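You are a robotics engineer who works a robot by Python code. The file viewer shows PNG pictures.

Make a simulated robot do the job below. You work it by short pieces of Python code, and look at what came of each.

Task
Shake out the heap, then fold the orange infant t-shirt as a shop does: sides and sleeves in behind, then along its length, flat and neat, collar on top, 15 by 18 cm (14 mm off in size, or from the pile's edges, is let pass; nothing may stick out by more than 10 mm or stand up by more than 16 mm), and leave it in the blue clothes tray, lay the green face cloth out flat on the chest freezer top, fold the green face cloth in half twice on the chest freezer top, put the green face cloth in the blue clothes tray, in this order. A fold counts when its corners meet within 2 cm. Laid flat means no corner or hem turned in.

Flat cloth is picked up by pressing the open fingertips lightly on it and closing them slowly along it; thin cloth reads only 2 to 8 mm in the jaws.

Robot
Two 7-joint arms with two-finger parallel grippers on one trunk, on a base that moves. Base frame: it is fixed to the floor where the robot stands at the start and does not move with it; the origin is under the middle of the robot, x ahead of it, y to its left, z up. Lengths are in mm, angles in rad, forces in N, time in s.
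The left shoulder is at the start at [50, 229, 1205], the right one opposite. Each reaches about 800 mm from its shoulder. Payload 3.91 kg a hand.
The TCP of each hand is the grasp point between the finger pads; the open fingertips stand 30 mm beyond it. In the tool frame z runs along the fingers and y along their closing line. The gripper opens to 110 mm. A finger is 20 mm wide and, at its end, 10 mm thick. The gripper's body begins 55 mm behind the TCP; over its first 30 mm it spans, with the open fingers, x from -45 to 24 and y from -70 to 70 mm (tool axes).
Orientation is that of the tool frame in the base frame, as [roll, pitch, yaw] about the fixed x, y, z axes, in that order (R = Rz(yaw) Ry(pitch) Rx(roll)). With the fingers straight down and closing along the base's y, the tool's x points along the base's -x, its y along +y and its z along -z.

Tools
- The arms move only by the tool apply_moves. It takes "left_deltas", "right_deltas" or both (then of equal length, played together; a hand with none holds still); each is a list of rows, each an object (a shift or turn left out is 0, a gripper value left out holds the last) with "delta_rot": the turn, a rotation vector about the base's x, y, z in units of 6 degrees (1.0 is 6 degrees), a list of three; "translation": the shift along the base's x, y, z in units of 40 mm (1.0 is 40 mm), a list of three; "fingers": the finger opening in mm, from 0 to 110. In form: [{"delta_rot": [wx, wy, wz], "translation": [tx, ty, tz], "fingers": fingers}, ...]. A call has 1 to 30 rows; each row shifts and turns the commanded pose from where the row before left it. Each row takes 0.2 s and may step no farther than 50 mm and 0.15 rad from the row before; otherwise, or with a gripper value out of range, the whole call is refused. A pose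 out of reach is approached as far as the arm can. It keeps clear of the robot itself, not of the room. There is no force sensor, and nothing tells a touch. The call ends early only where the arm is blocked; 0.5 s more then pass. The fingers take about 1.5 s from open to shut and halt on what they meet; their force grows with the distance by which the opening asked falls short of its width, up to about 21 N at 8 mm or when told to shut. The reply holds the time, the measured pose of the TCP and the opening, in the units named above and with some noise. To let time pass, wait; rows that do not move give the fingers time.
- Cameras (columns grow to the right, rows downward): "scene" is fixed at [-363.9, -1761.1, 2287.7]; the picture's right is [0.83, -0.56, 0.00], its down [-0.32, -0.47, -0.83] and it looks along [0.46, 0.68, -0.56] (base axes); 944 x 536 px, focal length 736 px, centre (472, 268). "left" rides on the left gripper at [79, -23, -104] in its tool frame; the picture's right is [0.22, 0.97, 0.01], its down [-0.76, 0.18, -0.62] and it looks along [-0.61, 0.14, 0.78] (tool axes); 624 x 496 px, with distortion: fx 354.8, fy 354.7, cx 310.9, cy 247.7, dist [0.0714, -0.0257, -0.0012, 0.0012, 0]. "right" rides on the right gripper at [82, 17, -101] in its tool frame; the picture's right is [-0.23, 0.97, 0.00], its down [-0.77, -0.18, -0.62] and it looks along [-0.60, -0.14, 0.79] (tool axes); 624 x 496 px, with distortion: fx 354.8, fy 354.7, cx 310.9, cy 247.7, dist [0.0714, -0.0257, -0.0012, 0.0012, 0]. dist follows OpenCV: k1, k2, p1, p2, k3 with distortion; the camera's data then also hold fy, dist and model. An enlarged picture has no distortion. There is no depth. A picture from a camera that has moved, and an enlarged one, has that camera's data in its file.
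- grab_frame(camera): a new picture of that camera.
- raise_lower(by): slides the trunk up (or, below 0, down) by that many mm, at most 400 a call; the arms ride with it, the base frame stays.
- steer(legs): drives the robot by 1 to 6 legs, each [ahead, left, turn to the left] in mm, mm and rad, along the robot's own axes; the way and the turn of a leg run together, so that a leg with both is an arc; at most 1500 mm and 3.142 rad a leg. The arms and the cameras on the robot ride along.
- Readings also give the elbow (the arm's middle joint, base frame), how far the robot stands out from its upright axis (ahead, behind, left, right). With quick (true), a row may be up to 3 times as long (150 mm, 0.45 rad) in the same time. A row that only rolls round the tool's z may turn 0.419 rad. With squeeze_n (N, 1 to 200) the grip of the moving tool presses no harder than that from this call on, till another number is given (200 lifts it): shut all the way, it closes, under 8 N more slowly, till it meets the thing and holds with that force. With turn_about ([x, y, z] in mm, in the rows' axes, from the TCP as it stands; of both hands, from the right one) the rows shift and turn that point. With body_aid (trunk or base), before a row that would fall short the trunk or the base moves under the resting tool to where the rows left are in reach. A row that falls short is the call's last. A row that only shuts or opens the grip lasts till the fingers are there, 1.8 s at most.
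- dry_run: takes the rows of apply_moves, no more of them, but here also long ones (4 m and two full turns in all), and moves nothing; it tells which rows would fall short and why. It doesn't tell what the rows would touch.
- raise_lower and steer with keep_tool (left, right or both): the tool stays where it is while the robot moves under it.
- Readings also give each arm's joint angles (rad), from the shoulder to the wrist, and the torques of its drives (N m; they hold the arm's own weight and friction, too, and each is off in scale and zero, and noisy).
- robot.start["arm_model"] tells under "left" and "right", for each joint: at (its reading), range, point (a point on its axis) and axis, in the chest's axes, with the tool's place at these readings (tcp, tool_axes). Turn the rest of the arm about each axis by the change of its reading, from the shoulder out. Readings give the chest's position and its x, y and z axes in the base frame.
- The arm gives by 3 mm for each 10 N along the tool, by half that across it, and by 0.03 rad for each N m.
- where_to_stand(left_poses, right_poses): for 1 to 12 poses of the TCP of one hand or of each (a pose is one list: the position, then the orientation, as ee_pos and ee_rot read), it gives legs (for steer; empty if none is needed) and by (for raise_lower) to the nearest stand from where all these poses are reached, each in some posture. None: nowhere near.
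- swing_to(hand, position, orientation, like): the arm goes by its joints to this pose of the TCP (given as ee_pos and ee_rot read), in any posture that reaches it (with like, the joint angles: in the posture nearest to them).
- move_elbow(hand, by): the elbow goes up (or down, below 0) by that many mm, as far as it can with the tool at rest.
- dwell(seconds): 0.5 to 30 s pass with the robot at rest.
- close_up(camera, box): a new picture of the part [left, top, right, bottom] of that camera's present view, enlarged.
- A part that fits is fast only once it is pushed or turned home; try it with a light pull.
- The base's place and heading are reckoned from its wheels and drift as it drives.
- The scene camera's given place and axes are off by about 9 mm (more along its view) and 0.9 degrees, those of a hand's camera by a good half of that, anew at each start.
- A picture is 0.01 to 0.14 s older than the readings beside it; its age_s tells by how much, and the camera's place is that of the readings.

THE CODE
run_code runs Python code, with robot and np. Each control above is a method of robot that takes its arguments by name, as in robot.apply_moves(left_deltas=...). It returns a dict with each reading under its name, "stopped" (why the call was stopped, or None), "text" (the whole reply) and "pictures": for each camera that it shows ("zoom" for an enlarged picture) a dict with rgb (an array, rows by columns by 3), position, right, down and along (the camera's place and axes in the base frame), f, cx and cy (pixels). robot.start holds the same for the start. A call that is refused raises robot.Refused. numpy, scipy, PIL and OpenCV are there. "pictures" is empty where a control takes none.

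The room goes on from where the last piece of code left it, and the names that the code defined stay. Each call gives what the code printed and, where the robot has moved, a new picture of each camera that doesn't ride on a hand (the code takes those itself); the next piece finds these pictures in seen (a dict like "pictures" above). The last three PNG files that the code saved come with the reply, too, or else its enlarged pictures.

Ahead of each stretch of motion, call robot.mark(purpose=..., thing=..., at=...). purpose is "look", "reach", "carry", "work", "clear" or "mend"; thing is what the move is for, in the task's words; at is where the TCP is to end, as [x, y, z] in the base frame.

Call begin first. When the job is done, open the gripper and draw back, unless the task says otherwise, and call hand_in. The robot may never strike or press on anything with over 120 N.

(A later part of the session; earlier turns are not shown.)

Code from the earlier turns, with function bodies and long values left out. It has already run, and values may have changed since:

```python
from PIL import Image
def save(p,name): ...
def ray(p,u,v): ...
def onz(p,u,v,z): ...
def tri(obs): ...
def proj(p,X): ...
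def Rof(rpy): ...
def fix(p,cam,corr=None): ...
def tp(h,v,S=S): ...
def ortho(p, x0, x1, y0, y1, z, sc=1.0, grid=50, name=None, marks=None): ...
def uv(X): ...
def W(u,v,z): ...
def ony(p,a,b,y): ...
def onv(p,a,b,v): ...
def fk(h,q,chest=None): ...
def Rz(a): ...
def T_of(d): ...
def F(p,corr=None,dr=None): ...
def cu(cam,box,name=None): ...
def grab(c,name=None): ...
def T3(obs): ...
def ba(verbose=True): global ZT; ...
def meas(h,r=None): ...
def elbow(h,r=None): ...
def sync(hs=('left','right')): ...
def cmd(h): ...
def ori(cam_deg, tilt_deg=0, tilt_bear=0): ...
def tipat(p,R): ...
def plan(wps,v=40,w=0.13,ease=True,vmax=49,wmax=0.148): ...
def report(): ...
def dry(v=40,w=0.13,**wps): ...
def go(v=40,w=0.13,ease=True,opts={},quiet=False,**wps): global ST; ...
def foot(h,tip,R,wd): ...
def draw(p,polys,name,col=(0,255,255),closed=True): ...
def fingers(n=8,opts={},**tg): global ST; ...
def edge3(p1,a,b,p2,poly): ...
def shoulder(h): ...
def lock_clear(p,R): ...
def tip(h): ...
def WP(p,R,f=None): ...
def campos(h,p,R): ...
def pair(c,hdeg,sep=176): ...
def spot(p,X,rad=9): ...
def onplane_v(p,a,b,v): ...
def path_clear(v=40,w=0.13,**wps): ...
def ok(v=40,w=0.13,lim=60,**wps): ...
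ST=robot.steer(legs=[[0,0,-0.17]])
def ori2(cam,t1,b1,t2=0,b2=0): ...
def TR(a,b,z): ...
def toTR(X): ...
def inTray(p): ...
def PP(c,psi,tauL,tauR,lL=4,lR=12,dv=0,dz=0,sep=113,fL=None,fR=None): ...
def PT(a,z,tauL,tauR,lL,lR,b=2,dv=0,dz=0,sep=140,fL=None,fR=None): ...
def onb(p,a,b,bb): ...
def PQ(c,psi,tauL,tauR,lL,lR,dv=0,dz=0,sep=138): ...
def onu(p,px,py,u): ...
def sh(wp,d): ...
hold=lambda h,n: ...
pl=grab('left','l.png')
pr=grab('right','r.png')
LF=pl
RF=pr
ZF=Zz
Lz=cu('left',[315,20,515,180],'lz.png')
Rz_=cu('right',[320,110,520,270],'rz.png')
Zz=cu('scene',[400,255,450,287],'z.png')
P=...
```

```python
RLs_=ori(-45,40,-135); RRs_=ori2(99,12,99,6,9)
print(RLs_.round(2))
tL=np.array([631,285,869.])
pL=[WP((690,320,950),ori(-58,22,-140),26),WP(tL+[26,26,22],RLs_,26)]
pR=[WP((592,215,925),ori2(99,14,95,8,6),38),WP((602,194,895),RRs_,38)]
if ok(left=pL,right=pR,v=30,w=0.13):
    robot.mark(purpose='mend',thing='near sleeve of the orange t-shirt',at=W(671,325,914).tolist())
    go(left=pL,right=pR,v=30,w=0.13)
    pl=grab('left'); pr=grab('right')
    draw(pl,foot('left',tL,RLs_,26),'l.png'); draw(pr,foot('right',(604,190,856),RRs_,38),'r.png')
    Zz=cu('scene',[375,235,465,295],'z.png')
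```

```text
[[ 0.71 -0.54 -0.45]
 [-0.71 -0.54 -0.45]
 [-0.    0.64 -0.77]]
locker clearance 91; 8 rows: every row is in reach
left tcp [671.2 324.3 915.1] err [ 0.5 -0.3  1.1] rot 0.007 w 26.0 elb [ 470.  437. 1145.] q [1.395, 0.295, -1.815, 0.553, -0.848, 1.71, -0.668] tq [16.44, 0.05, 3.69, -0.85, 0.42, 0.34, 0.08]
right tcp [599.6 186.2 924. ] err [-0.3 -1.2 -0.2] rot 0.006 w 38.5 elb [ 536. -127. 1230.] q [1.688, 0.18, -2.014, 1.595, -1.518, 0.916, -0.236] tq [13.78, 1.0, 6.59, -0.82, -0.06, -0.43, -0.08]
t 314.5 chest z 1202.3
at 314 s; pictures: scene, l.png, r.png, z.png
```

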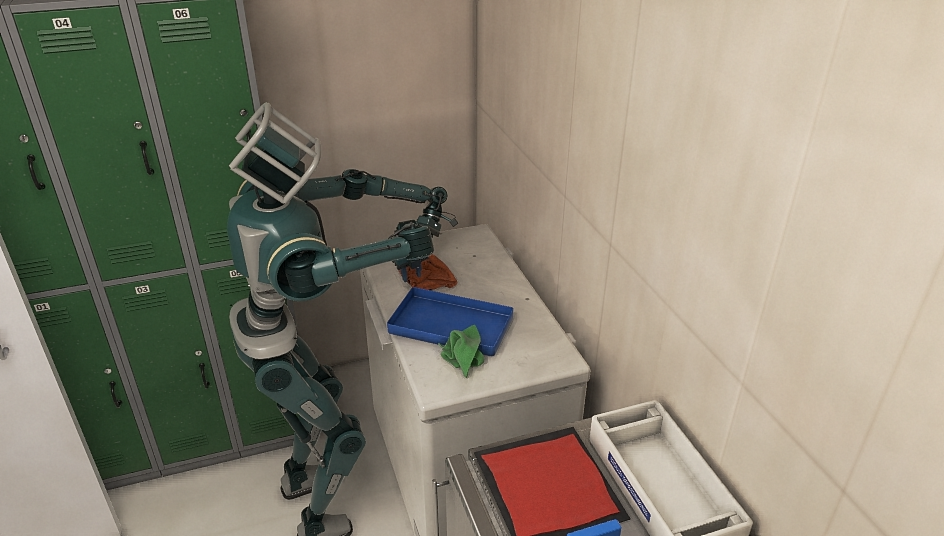

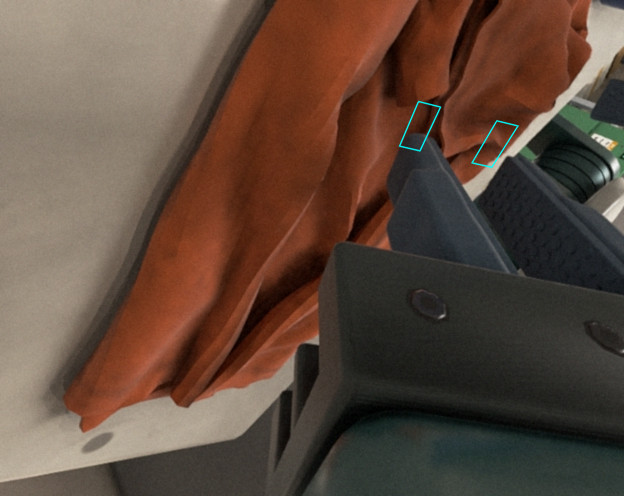

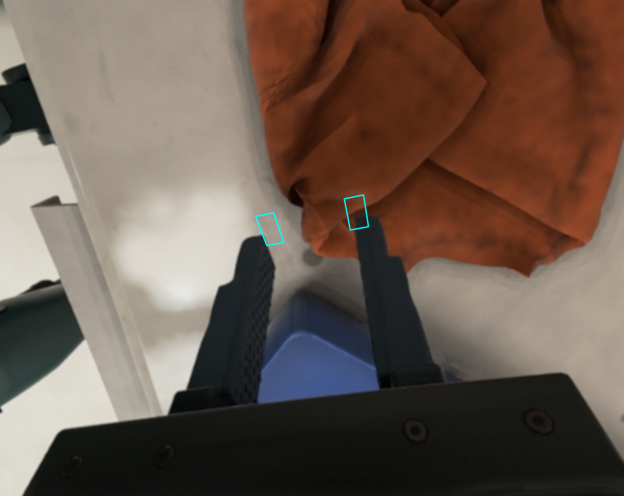

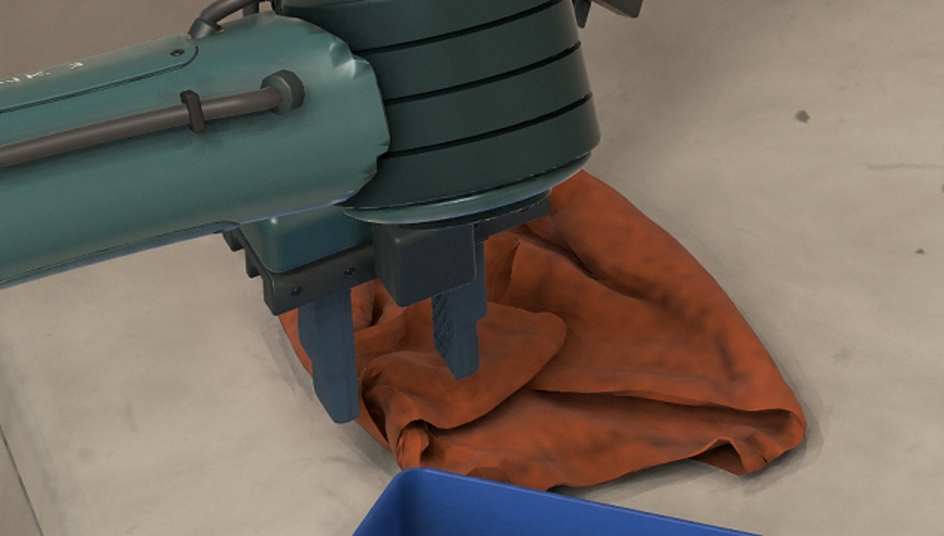

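```python
print('tray corner',onz(F(pr),303,333,888).round(),'target',onz(F(pr),378,232,856).round(),'shoulder corner',onz(F(pr),315,245,860).round())
RRa_=ori2(99,3,99,2,9)
pR=[WP((610,184,875),RRa_,40),WP((611,183,860),RRa_,40),WP((611,183,855),RRa_,40)]
pL=[WP(tL+[20,20,8],RLs_,26),WP(tL+[12,12,1],RLs_,26),WP(tL+[0,0,0],RLs_,26)]
go(left=pL,right=pR,v=[14,10,9])
pl=grab('left','l.png'); pr=grab('right','r.png'); Lz=cu('left',[300,40,560,247],'lz.png')
```

```text
tray corner [594. 141. 888.] target [640. 180. 856.] shoulder corner [604. 178. 860.]
left tcp [645.  297.8 893. ] err [ 0.4 -0.8  1. ] rot 0.004 w 26.0 elb [ 460.  462. 1141.] q [1.377, 0.384, -1.815, 0.82, -0.862, 1.56, -0.552] tq [15.52, -0.14, 4.66, -0.87, 0.48, 0.39, 0.04]
right tcp [610.4 180.7 885. ] err [ 0.2 -0.5  0.1] rot 0.002 w 39.6 elb [ 536.  -92. 1206.] q [1.613, 0.066, -2.054, 1.395, -1.45, 1.044, -0.335] tq [13.76, 0.81, 5.95, -0.53, 0.09, -0.21, -0.09]
t 316.2 chest z 1202.3
at 316 s; pictures: scene, l.png, r.png, lz.png
```

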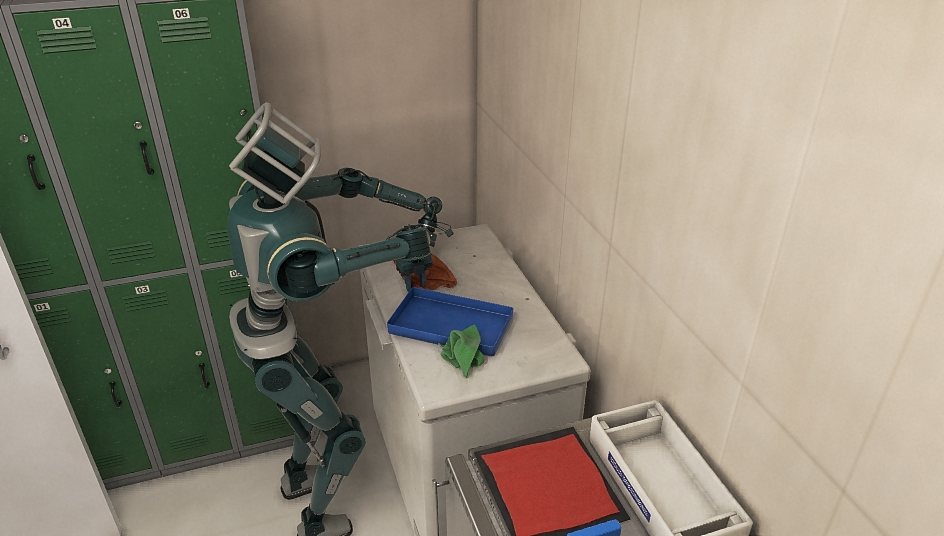

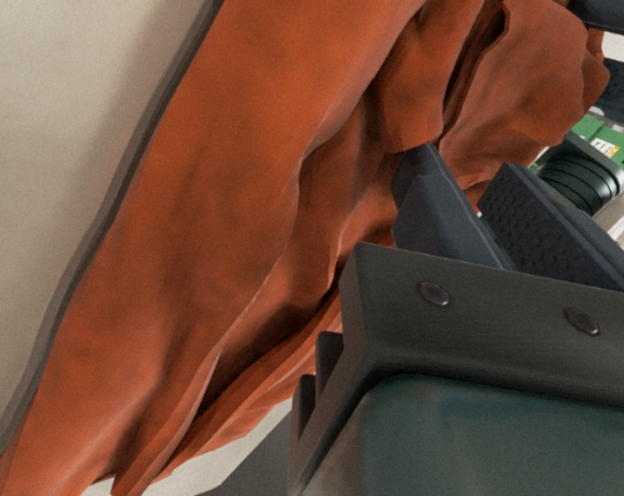

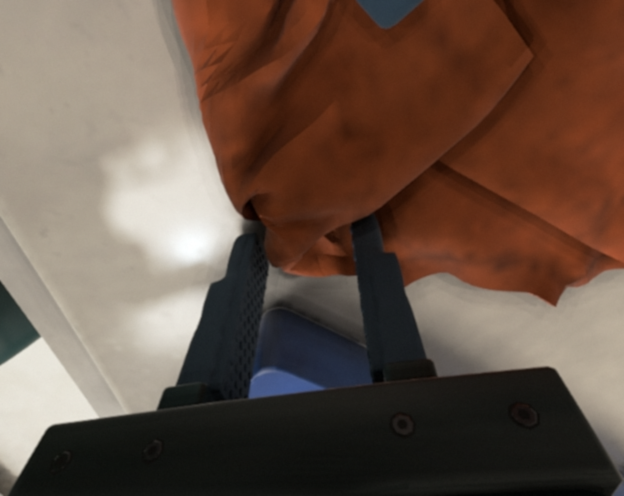

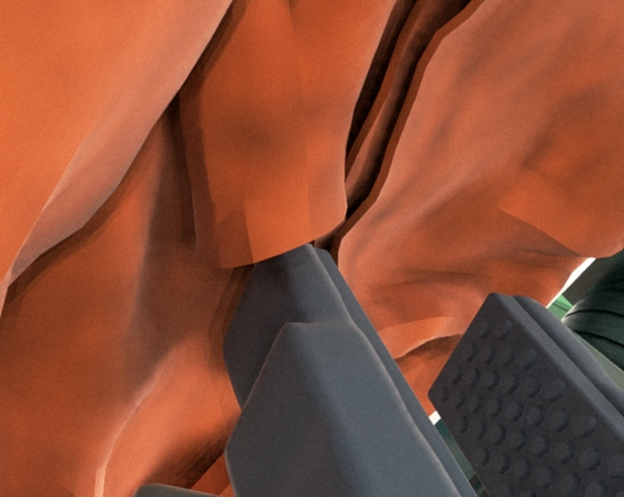

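```python
print(proj(F(Lz),np.array([[629.4,299.2,872.1],[678,256.8,867.4],[658.5,281.5,866],[675.8,307,871.4]])).round())
Rm=cmd('left')[1]; print('corner in tool', (Rm.T@(np.array([629.4,299.2,872.1])-tip('left'))).round(1))
Rz_=cu('right',[260,0,480,130],'rz.png')
```

```text
[[326. 408.]
 [526. -76.]
 [367. 191.]
 [241. 274.]]
corner in tool [-11.2  -4.8  -8.1]
at 316 s; pictures: rz.png
```

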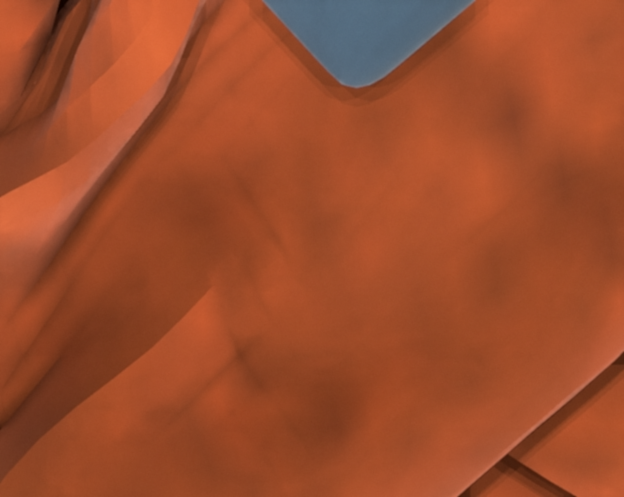

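```python
t2=np.array([623,281,869.])
go(left=[WP(t2,RLs_,26)],v=9,quiet=True)
fingers(5,left=0)
if ST['left_gripper_width']>0.8:
    go(left=[WP(t2+[8,4,8],RLs_),WP(t2+[22,5,8],ori(-50,40,-140))],v=10)
pl=grab('left','l.png'); pr=grab('right','r.png'); Zz=cu('scene',[375,235,465,295],'z.png')
```

```text
left tcp [636.7 294.3 893.4] err [ 0.1 -0.4  1.4] rot 0.003 w 1.3 elb [ 456.  471. 1143.] q [1.381, 0.414, -1.817, 0.897, -0.867, 1.531, -0.52] tq [15.74, 0.75, 4.99, -0.7, 0.48, 0.32, 0.09]
right tcp [610.3 180.6 885. ] err [ 0.1 -0.7  0.1] rot 0.002 w 39.6 elb [ 536.  -92. 1206.] q [1.613, 0.066, -2.054, 1.395, -1.45, 1.044, -0.337] tq [13.54, 0.34, 5.93, -0.75, 0.08, -0.17, -0.11]
t 318.5 chest z 1202.3
left tcp [660.4 297.9 901.3] err [ 0.6 -0.5  1.3] rot 0.004 w 1.3 elb [ 473.  427. 1139.] q [1.377, 0.26, -1.815, 0.604, -0.883, 1.688, -0.682] tq [16.06, -0.15, 3.92, -0.97, 0.38, 0.53, 0.05]
right tcp [610.2 180.6 885.1] err [-0.  -0.7  0.2] rot 0.002 w 39.6 elb [ 536.  -92. 1206.] q [1.613, 0.066, -2.054, 1.395, -1.45, 1.044, -0.335] tq [13.42, 0.48, 5.97, -0.79, 0.06, -0.19, -0.12]
t 319.9 chest z 1202.3
at 320 s; pictures: scene, l.png, r.png, z.png
```

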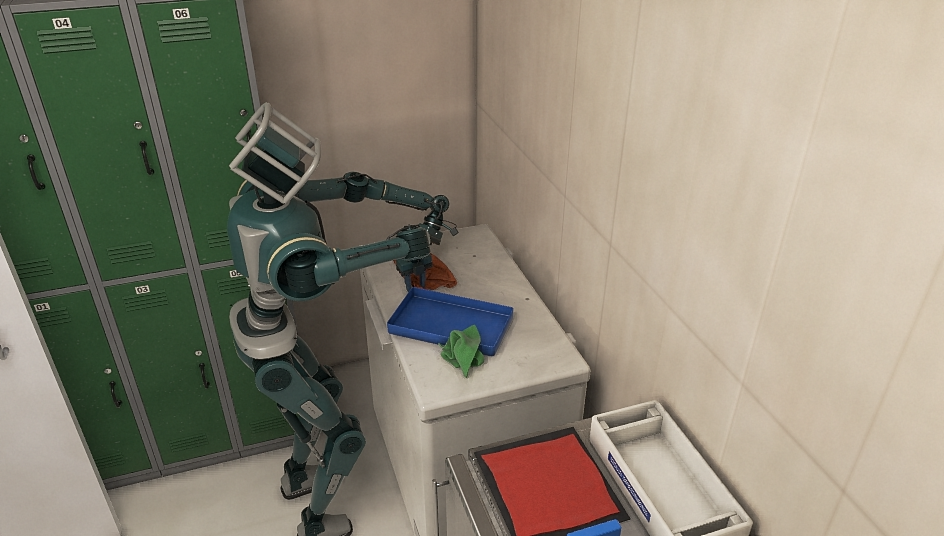

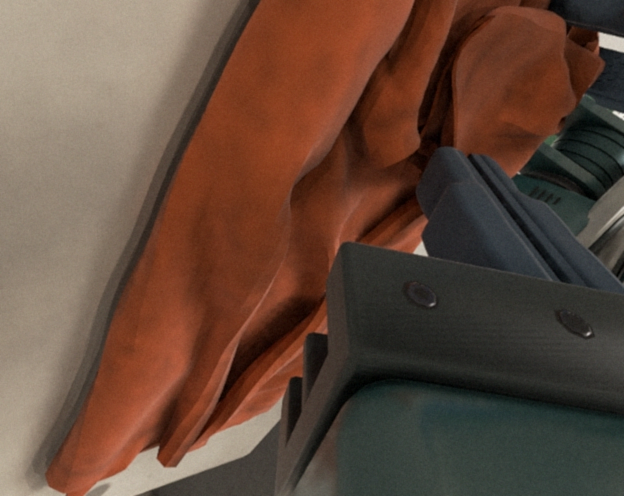

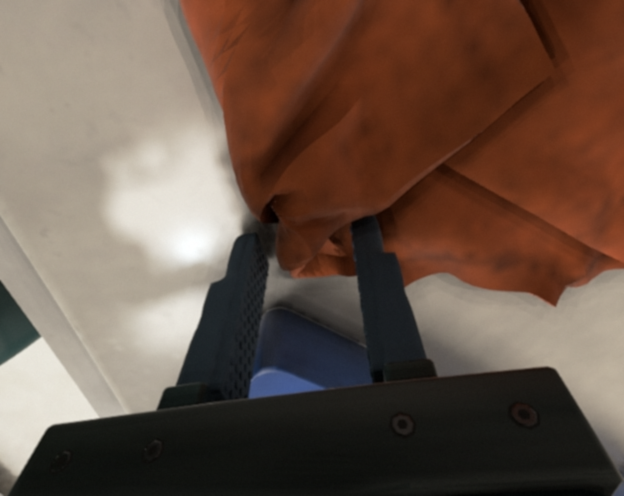

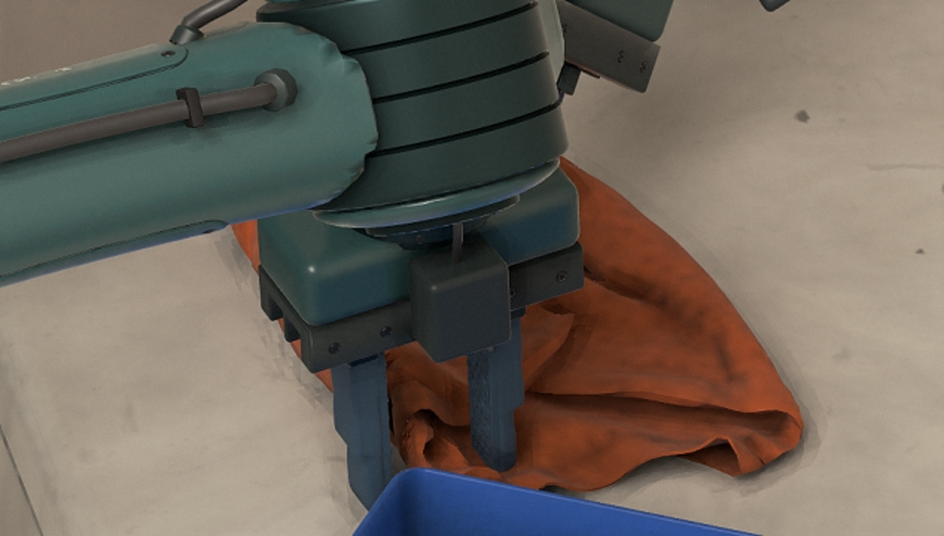

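```python
pr0=pr
go(left=[WP(t2+[37,1,7],ori(-55,40,-145))],v=9)
pl=grab('left','l.png'); pr=grab('right')
a1=ortho(F(pr0),540,790,130,300,860,2.5,grid=25); a2=ortho(F(pr),540,790,130,300,860,2.5,grid=25)
Image.fromarray(np.hstack([a1,a2])).save('o1.png')
Zz=cu('scene',[375,235,465,295],'z.png')
```

```text
left tcp [672.9 293.5 900.4] err [-2.8  0.5  1.4] rot 0.012 w 1.3 elb [ 482.  354. 1124.] q [1.335, 0.024, -1.909, 0.155, -0.846, 1.85, -0.92] tq [17.69, 0.36, 1.55, -1.45, 0.36, 0.47, 0.18]
right tcp [610.2 180.8 884.9] err [ 0.  -0.5 -0. ] rot 0.002 w 39.6 elb [ 536.  -92. 1206.] q [1.613, 0.065, -2.054, 1.395, -1.45, 1.044, -0.337] tq [13.84, 0.85, 6.07, -0.47, 0.09, -0.12, -0.08]
t 320.7 chest z 1202.7
at 321 s; pictures: scene, l.png, o1.png, z.png
```

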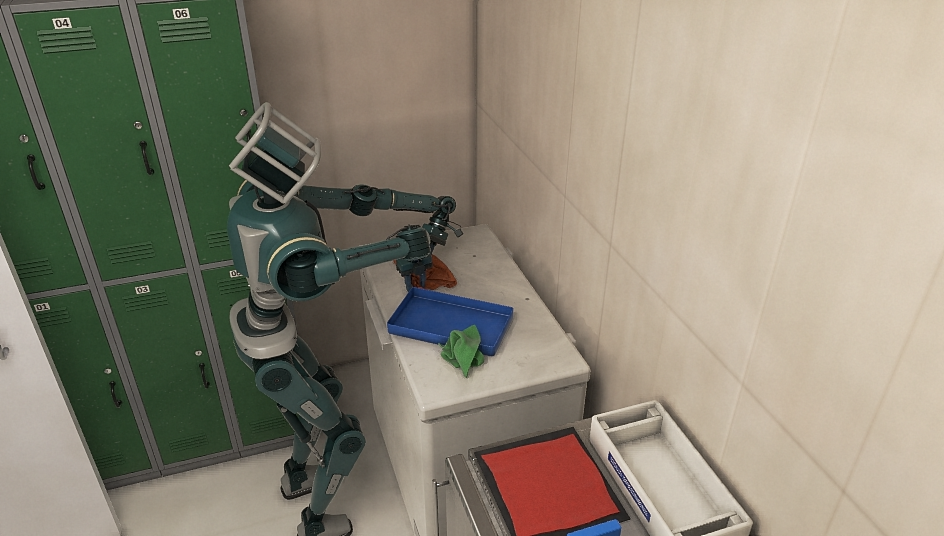

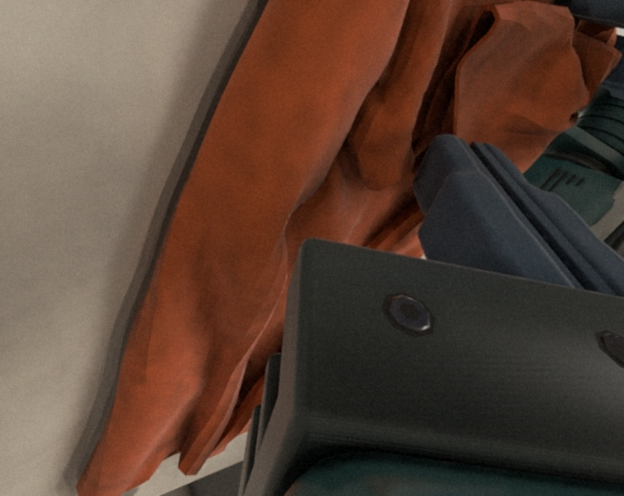

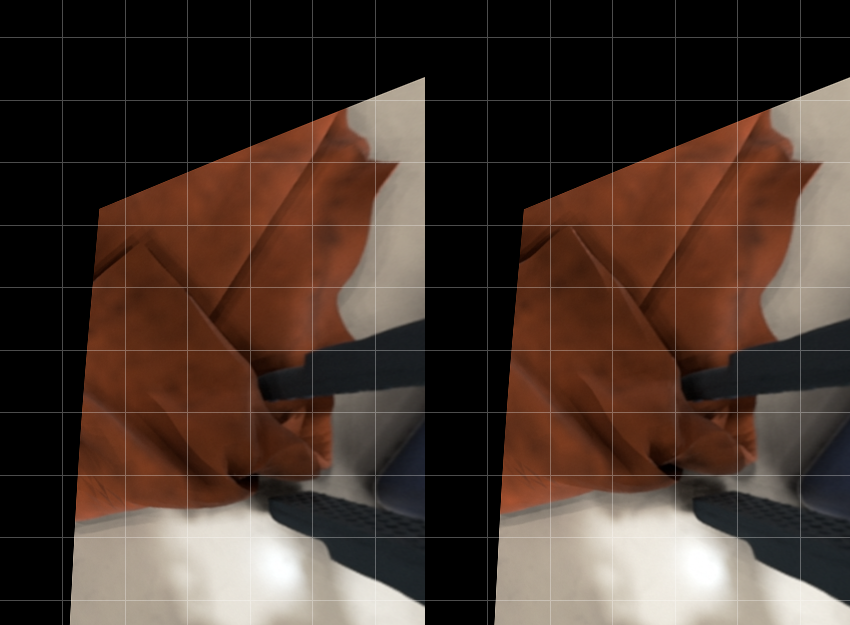

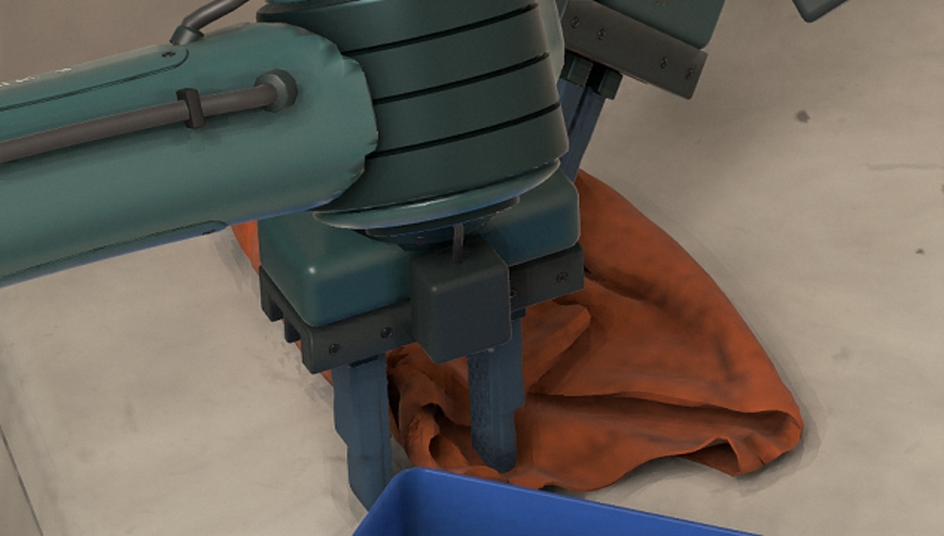

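```python
R1_=ori(-55,28,-145)
go(left=[WP((670,291,874),R1_)],v=8,w=0.08)
pr=grab('right'); a2=ortho(F(pr),540,790,130,300,860,2.5,grid=25); Image.fromarray(np.hstack([a1,a2])).save('o1.png')
fingers(3,left=16)
pL=[WP((684,302,882),R1_,18),WP((705,290,930),ori(-62,16,-150),30),WP((735,215,1010),ori2(-80,0,104,4,190),38)]
if ok(left=pL,v=[16,28,34]): go(left=pL,v=[16,28,34])
pl=grab('left','l.png'); Zz=cu('scene',[375,235,465,295],'z.png')
```

```text
left tcp [679.  299.3 902.4] err [-2.6  0.2  1.9] rot 0.017 w 1.3 elb [ 475.  432. 1161.] q [1.452, 0.278, -1.89, 0.735, -0.981, 1.536, -0.67] tq [16.26, 0.01, 4.19, -1.66, 0.33, 0.31, 0.03]
right tcp [610.3 180.5 885.1] err [ 0.1 -0.8  0.2] rot 0.002 w 39.6 elb [ 536.  -92. 1207.] q [1.611, 0.065, -2.056, 1.393, -1.452, 1.042, -0.337] tq [13.56, 0.24, 5.92, -0.84, 0.04, -0.17, -0.12]
t 322.1 chest z 1203.7
left tcp [679.  299.1 902.3] err [-2.5  0.   1.8] rot 0.015 w 16.3 elb [ 475.  430. 1160.] q [1.449, 0.269, -1.89, 0.721, -0.979, 1.545, -0.674] tq [16.54, -0.04, 4.08, -1.32, 0.28, 0.28, 0.09]
right tcp [610.3 180.6 885. ] err [ 0.1 -0.7  0.1] rot 0.002 w 39.6 elb [ 536.  -92. 1207.] q [1.611, 0.065, -2.056, 1.393, -1.452, 1.042, -0.337] tq [13.55, 0.38, 5.97, -0.84, 0.06, -0.18, -0.12]
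t 323.1 chest z 1203.7
locker clearance 99; 8 rows: every row is in reach
left tcp [ 734.6  215.1 1042.2] err [-2.4 -0.3  2.3] rot 0.012 w 38.5 elb [ 488.  367. 1250.] q [1.742, 0.065, -1.88, 0.784, -1.185, 1.536, -0.806] tq [17.04, 1.03, 4.62, -1.81, -0.01, -0.05, 0.16]
right tcp [610.3 180.7 885. ] err [ 0.1 -0.6  0.1] rot 0.002 w 39.6 elb [ 535.  -91. 1207.] q [1.611, 0.065, -2.056, 1.393, -1.452, 1.042, -0.337] tq [13.66, 0.68, 5.96, -0.63, 0.06, -0.2, -0.12]
t 325.2 chest z 1203.7
at 325 s; pictures: scene, o1.png, l.png, z.png
```

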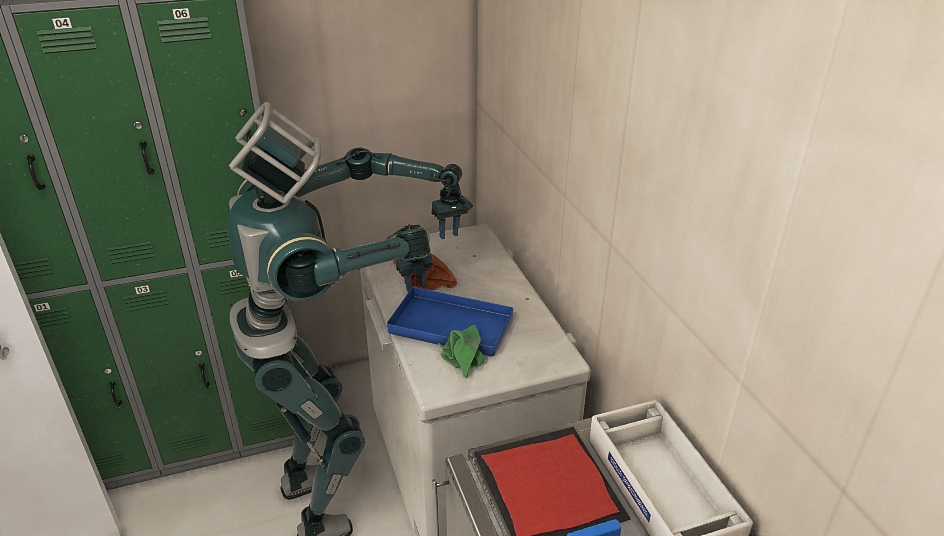

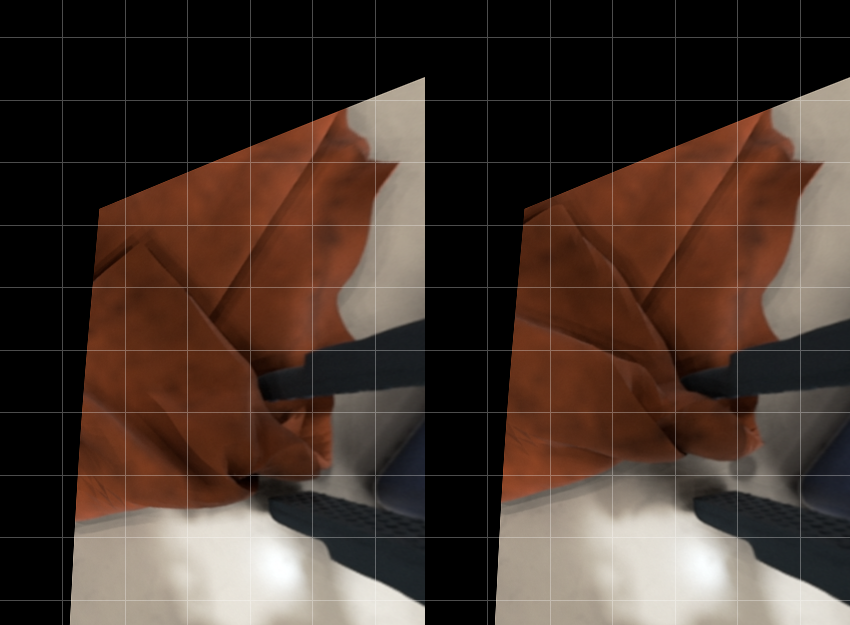

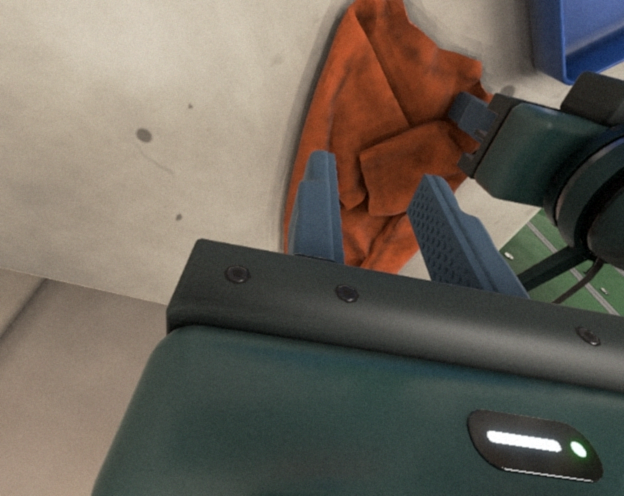

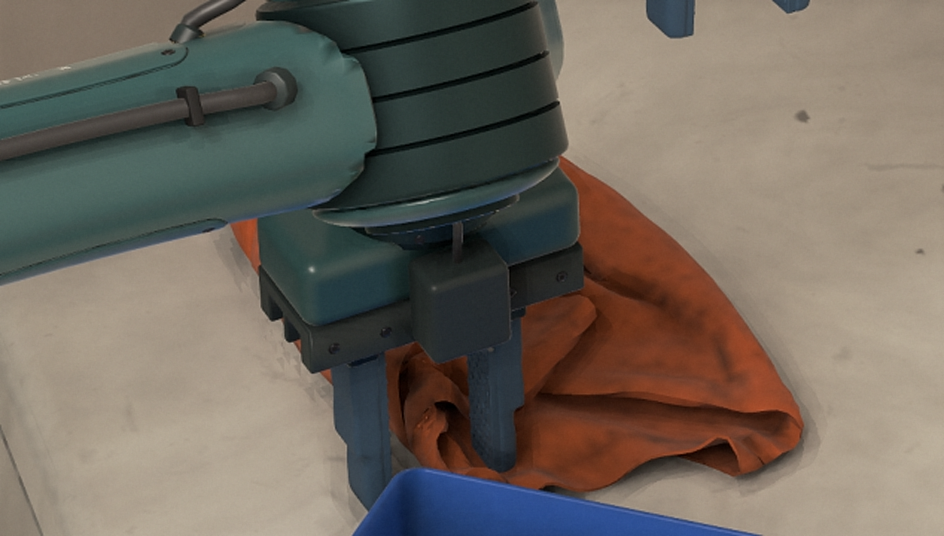

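```python
sync(['left'])
robot.mark(purpose='reach',thing='shoulders of the orange t-shirt',at=W(606,200,935).tolist())
go(right=[WP((610,186,885),RRa_,40),WP((607,205,908),ori2(99,12,99,6,9),40)],v=22)
pl=grab('left'); pr=grab('right','r.png'); Zz=cu('scene',[375,235,465,295],'z.png')
a1=ortho(F(pl),540,790,120,420,860,2.0,grid=25); a2=ortho(F(pr),540,790,120,420,860,2.0,grid=25)
Image.fromarray(np.hstack([a1,a2])).save('o1.png')
```

```text
left tcp [ 734.5  215.2 1041.5] err [-0.1  0.2 -0.7] rot 0.003 w 38.5 elb [ 487.  368. 1250.] q [1.742, 0.066, -1.878, 0.785, -1.183, 1.536, -0.805] tq [17.63, 0.37, 4.37, -2.3, 0.02, 0.13, 0.11]
right tcp [604.7 198.2 937.3] err [-0.2 -0.2  0.1] rot 0.003 w 39.6 elb [ 535. -117. 1236.] q [1.703, 0.148, -1.995, 1.552, -1.473, 0.941, -0.258] tq [14.06, 1.09, 6.54, -0.84, -0.09, -0.47, -0.09]
t 326.5 chest z 1202.8
at 327 s; pictures: scene, r.png, z.png, o1.png
```

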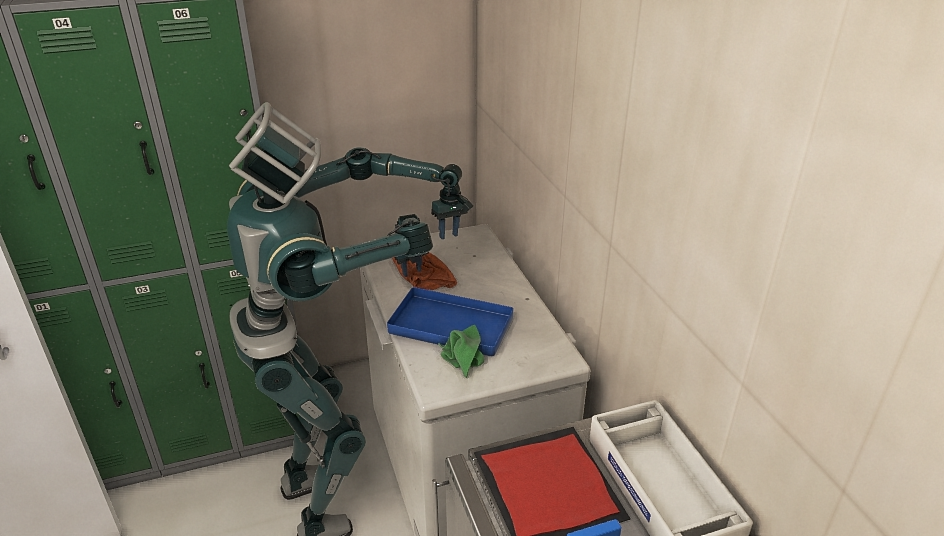

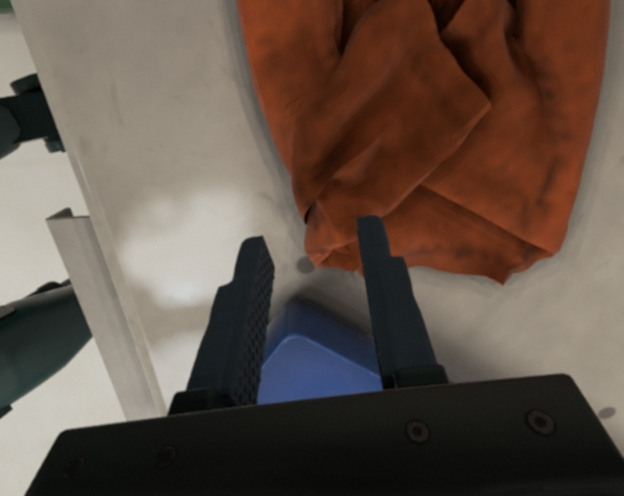

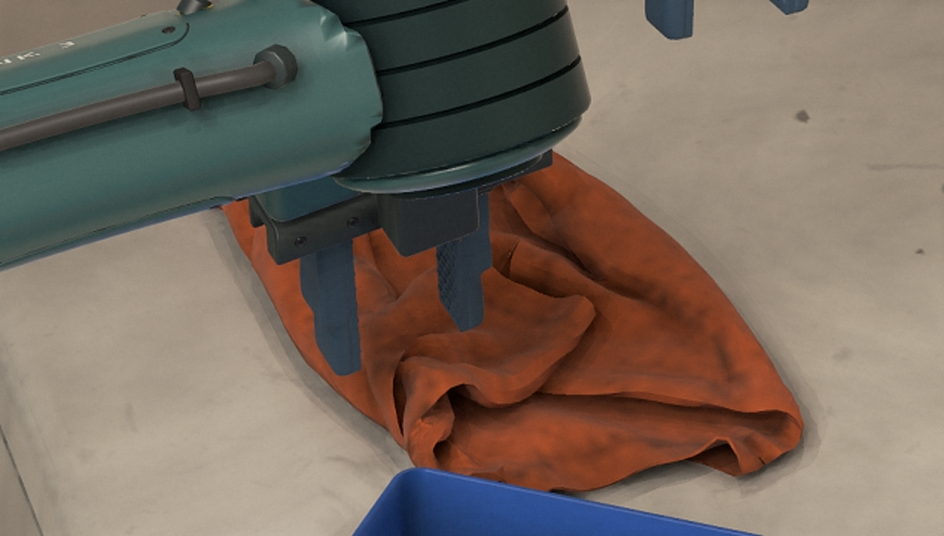

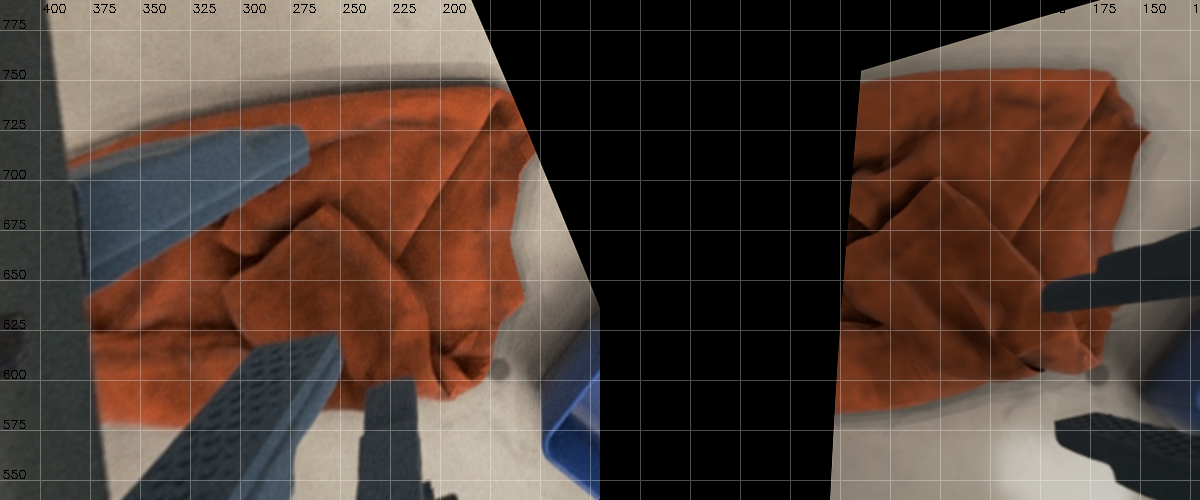

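```python
Rz_=cu('right',[260,130,440,290],'rz.png'); Zz=cu('scene',[405,268,445,293],'z.png'); Lz=cu('left',[390,20,530,140],'lz.png')
```

```text
at 327 s; pictures: rz.png, z.png, lz.png
```

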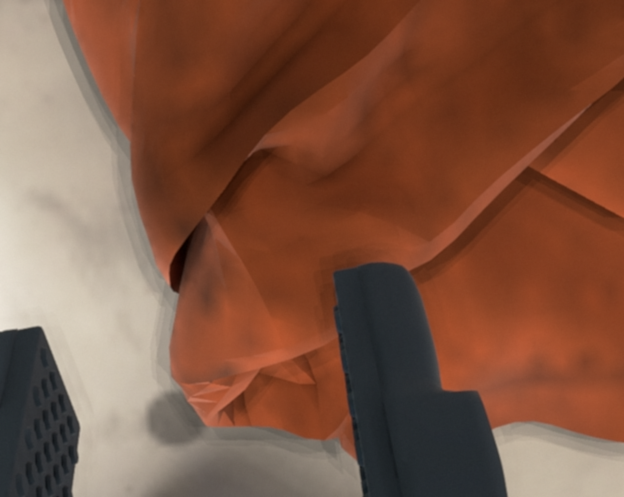

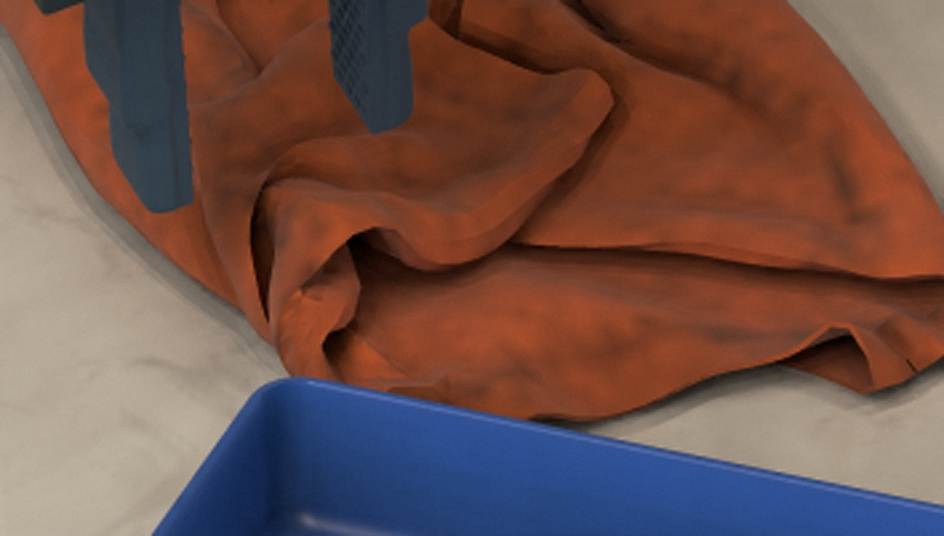

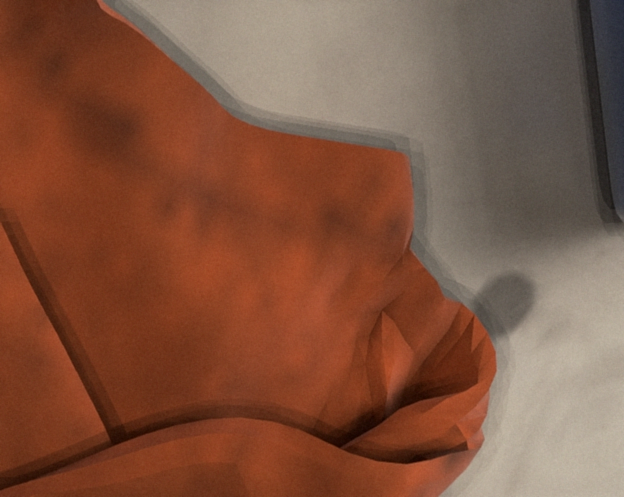

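```python
RLp=ori2(-82,24,98,4,188); RRp=ori2(98,24,98,5,8)
qL=np.array([737,207,852.]); qR=np.array([612,195,855.])
pL=[WP((737,203,940),ori2(-82,14,98,4,188),34),WP(qL+[1,-6,36],RLp,34)]
pR=[WP((609,198,902),ori2(98,18,98,5,8),36),WP(qR+[0,-4,36],RRp,36)]
if ok(left=pL,right=pR,v=30):
    go(left=pL,right=pR,v=30)
    pl=grab('left'); pr=grab('right')
    draw(pl,foot('left',qL+[0,0,3],RLp,34),'l.png'); draw(pr,foot('right',qR+[0,0,3],RRp,36),'r.png')
```

```text
locker clearance 110; 6 rows: left hand would fall short: row 4, 5, 6 (row 4: the arm is stretched; short by 4.0 mm and 0.017 rad; no clear posture reaches the last pose from here; it does with the base 71.0 mm ahead and -71.0 to the left; it does with the tool turned by [-0.419, -0.297, -0.122] rad about the base axes; with body_aid the robot looks for a place from which the rows are in reach)
at 327 s; pictures: scene
```

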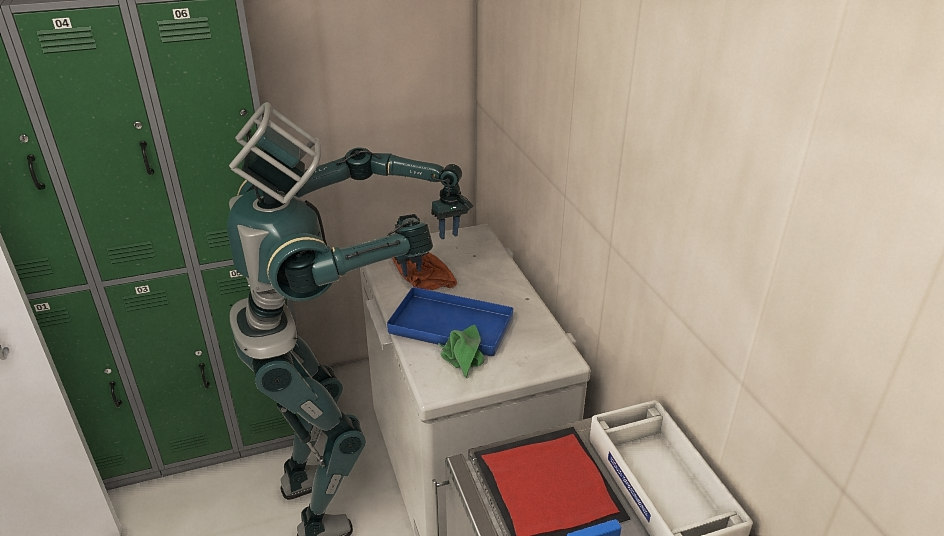

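```python
RLp=ori2(-82,5,98,1,188); RRp=ori2(98,22,98,5,8)
qL=np.array([736,207,850.]); qR=np.array([612,195,854.5])
pL=[WP((737,205,940),ori2(-82,3,98,2,188),34),WP(qL+[0,-1,36],RLp,34)]
pR=[WP((609,198,902),ori2(98,18,98,5,8),36),WP(qR+[0,-4,36],RRp,36)]
def PS(c,tauL,tauR,lL,lR,psi=7,sep=126,dv=0,dz=0,fL=None,fR=None): return PP(c,psi,tauL,tauR,lL,lR,dv,dz,sep,fL,fR)
fold=[PS((676,185,885),3,-14,-1,5),PS((682,140,928),14,0,-4,6),PS((684,118,958),20,10,-6,6),PS((679,160,980),25,15,0,8),PS((672,215,988),28,15,2,10),PS((665,270,966),28,8,4,10),PS((659,318,920),26,2,4,10),PS((656,345,885),24,-3,4,10)]
fl=[a for a,b in fold]; fr=[b for a,b in fold]
print(ok(left=pL+[WP(qL,RLp)]+fl,right=pR+[WP(qR,RRp)]+fr,v=30))
```

```text
locker clearance 76; 21 rows: every row is in reach
True
at 327 s; pictures: scene
```

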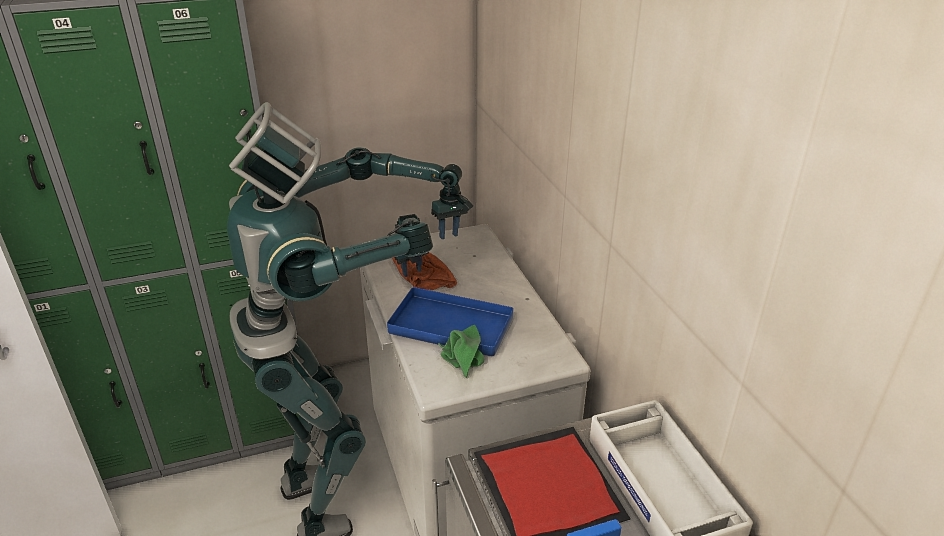

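```python
go(left=pL,right=pR,v=30)
pl=grab('left'); pr=grab('right')
draw(pl,foot('left',qL+[0,0,5],RLp,34),'l.png'); draw(pr,foot('right',qR+[0,0,3],RRp,36),'r.png')
```

```text
left tcp [737.1 202.8 915. ] err [ 0.2 -0.7 -0.9] rot 0.004 w 34.3 elb [ 493.  333. 1186.] q [1.543, -0.051, -2.018, 0.682, -1.288, 1.342, -0.827] tq [17.38, 0.57, 3.43, -1.86, -0.15, 0.05, 0.15]
right tcp [610.9 178.5 917.8] err [-0.2 -1.  -0.4] rot 0.001 w 36.7 elb [ 534. -163. 1208.] q [1.611, 0.297, -1.976, 1.6, -1.487, 0.785, -0.354] tq [13.5, 0.16, 7.14, -0.73, 0.14, -0.46, -0.17]
t 328.2 chest z 1203.2
at 328 s; pictures: scene, l.png, r.png
```

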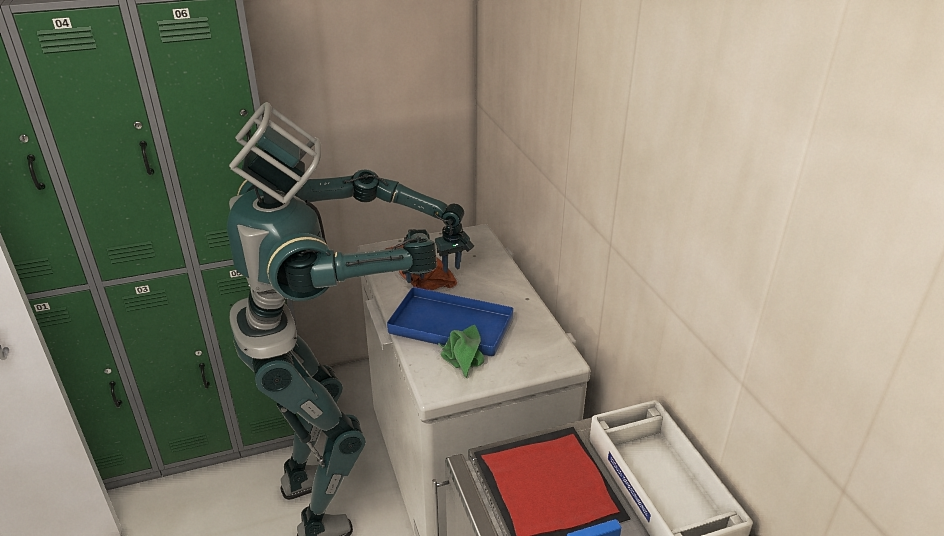

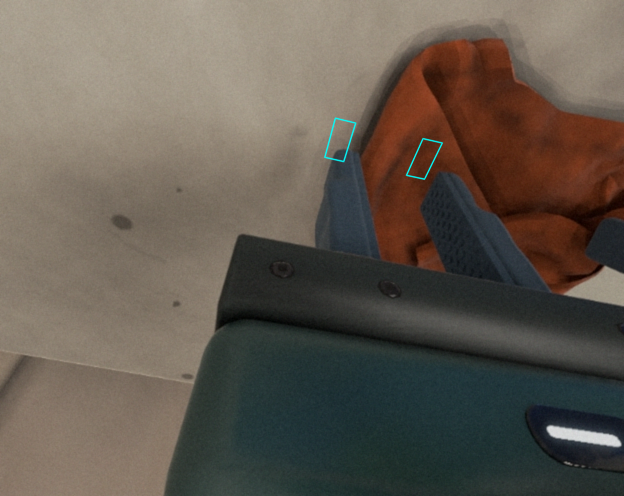

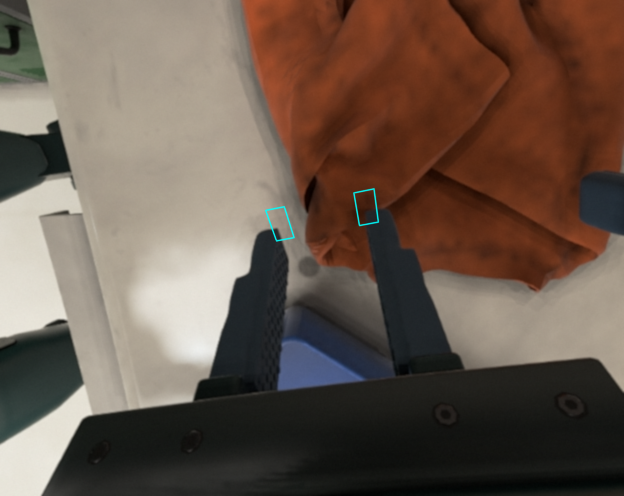

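```python
qL=np.array([736,203,851.5]); qR=np.array([612,194,856.])
go(left=[WP(qL+[0,0,12],RLp,34),WP(qL,RLp,34)],right=[WP(qR+[0,0,12],RRp,36),WP(qR,RRp,36)],v=[18,9],quiet=True)
fingers(7,left=0,right=0)
if ST['left_gripper_width']>2 and ST['right_gripper_width']>2:
    fold=[PS((676,185,885),3,-14,-1,5,psi=5),PS((682,140,928),14,0,-4,6,psi=6),PS((684,118,958),20,10,-6,6),PS((679,160,980),25,15,0,8),PS((672,215,988),28,15,2,10),PS((665,270,966),28,8,4,10),PS((659,318,920),26,2,4,10),PS((656,345,885),24,-3,4,10)]
    fl=[a for a,b in fold]; fr=[b for a,b in fold]
    robot.mark(purpose='work',thing='orange infant t-shirt',at=W(719,340,912).tolist())
    go(left=fl[:3],right=fr[:3],v=20,w=0.1)
pl=grab('left','l.png'); pr=grab('right','r.png'); Zz=cu('scene',[355,215,495,305],'z.png')
```

```text
left tcp [736.9 200.6 881.4] err [0.  0.1 0. ] rot 0.009 w 3.5 elb [ 490.  321. 1163.] q [1.468, -0.087, -2.028, 0.6, -1.306, 1.299, -0.857] tq [16.28, -0.19, 3.0, -2.26, -0.16, -0.06, 0.12]
right tcp [611.8 182.  885. ] err [ 0.8 -0.6  1.3] rot 0.006 w 7.7 elb [ 535. -154. 1186.] q [1.543, 0.269, -1.997, 1.541, -1.524, 0.744, -0.375] tq [11.88, -0.17, 5.33, 0.24, 0.19, -0.22, -0.1]
t 341.5 chest z 1203.2
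left tcp [742.6 134.8 985.7] err [ 0.4 -0.6 -0.3] rot 0.007 w 3.3 elb [ 488.  389. 1214.] q [1.621, 0.134, -1.826, 1.021, -1.239, 1.047, -0.737] tq [16.32, 0.79, 5.82, -1.73, 0.02, -0.51, 0.07]
right tcp [617.5 114.7 986.9] err [-0.2 -0.4 -0.5] rot 0.003 w 7.5 elb [ 524. -122. 1292.] q [1.892, 0.161, -2.066, 1.599, -1.393, 1.281, -0.253] tq [13.33, 0.96, 6.25, -2.02, 0.08, 0.14, -0.16]
t 343.6 chest z 1203.6
at 344 s; pictures: scene, l.png, r.png, z.png
```

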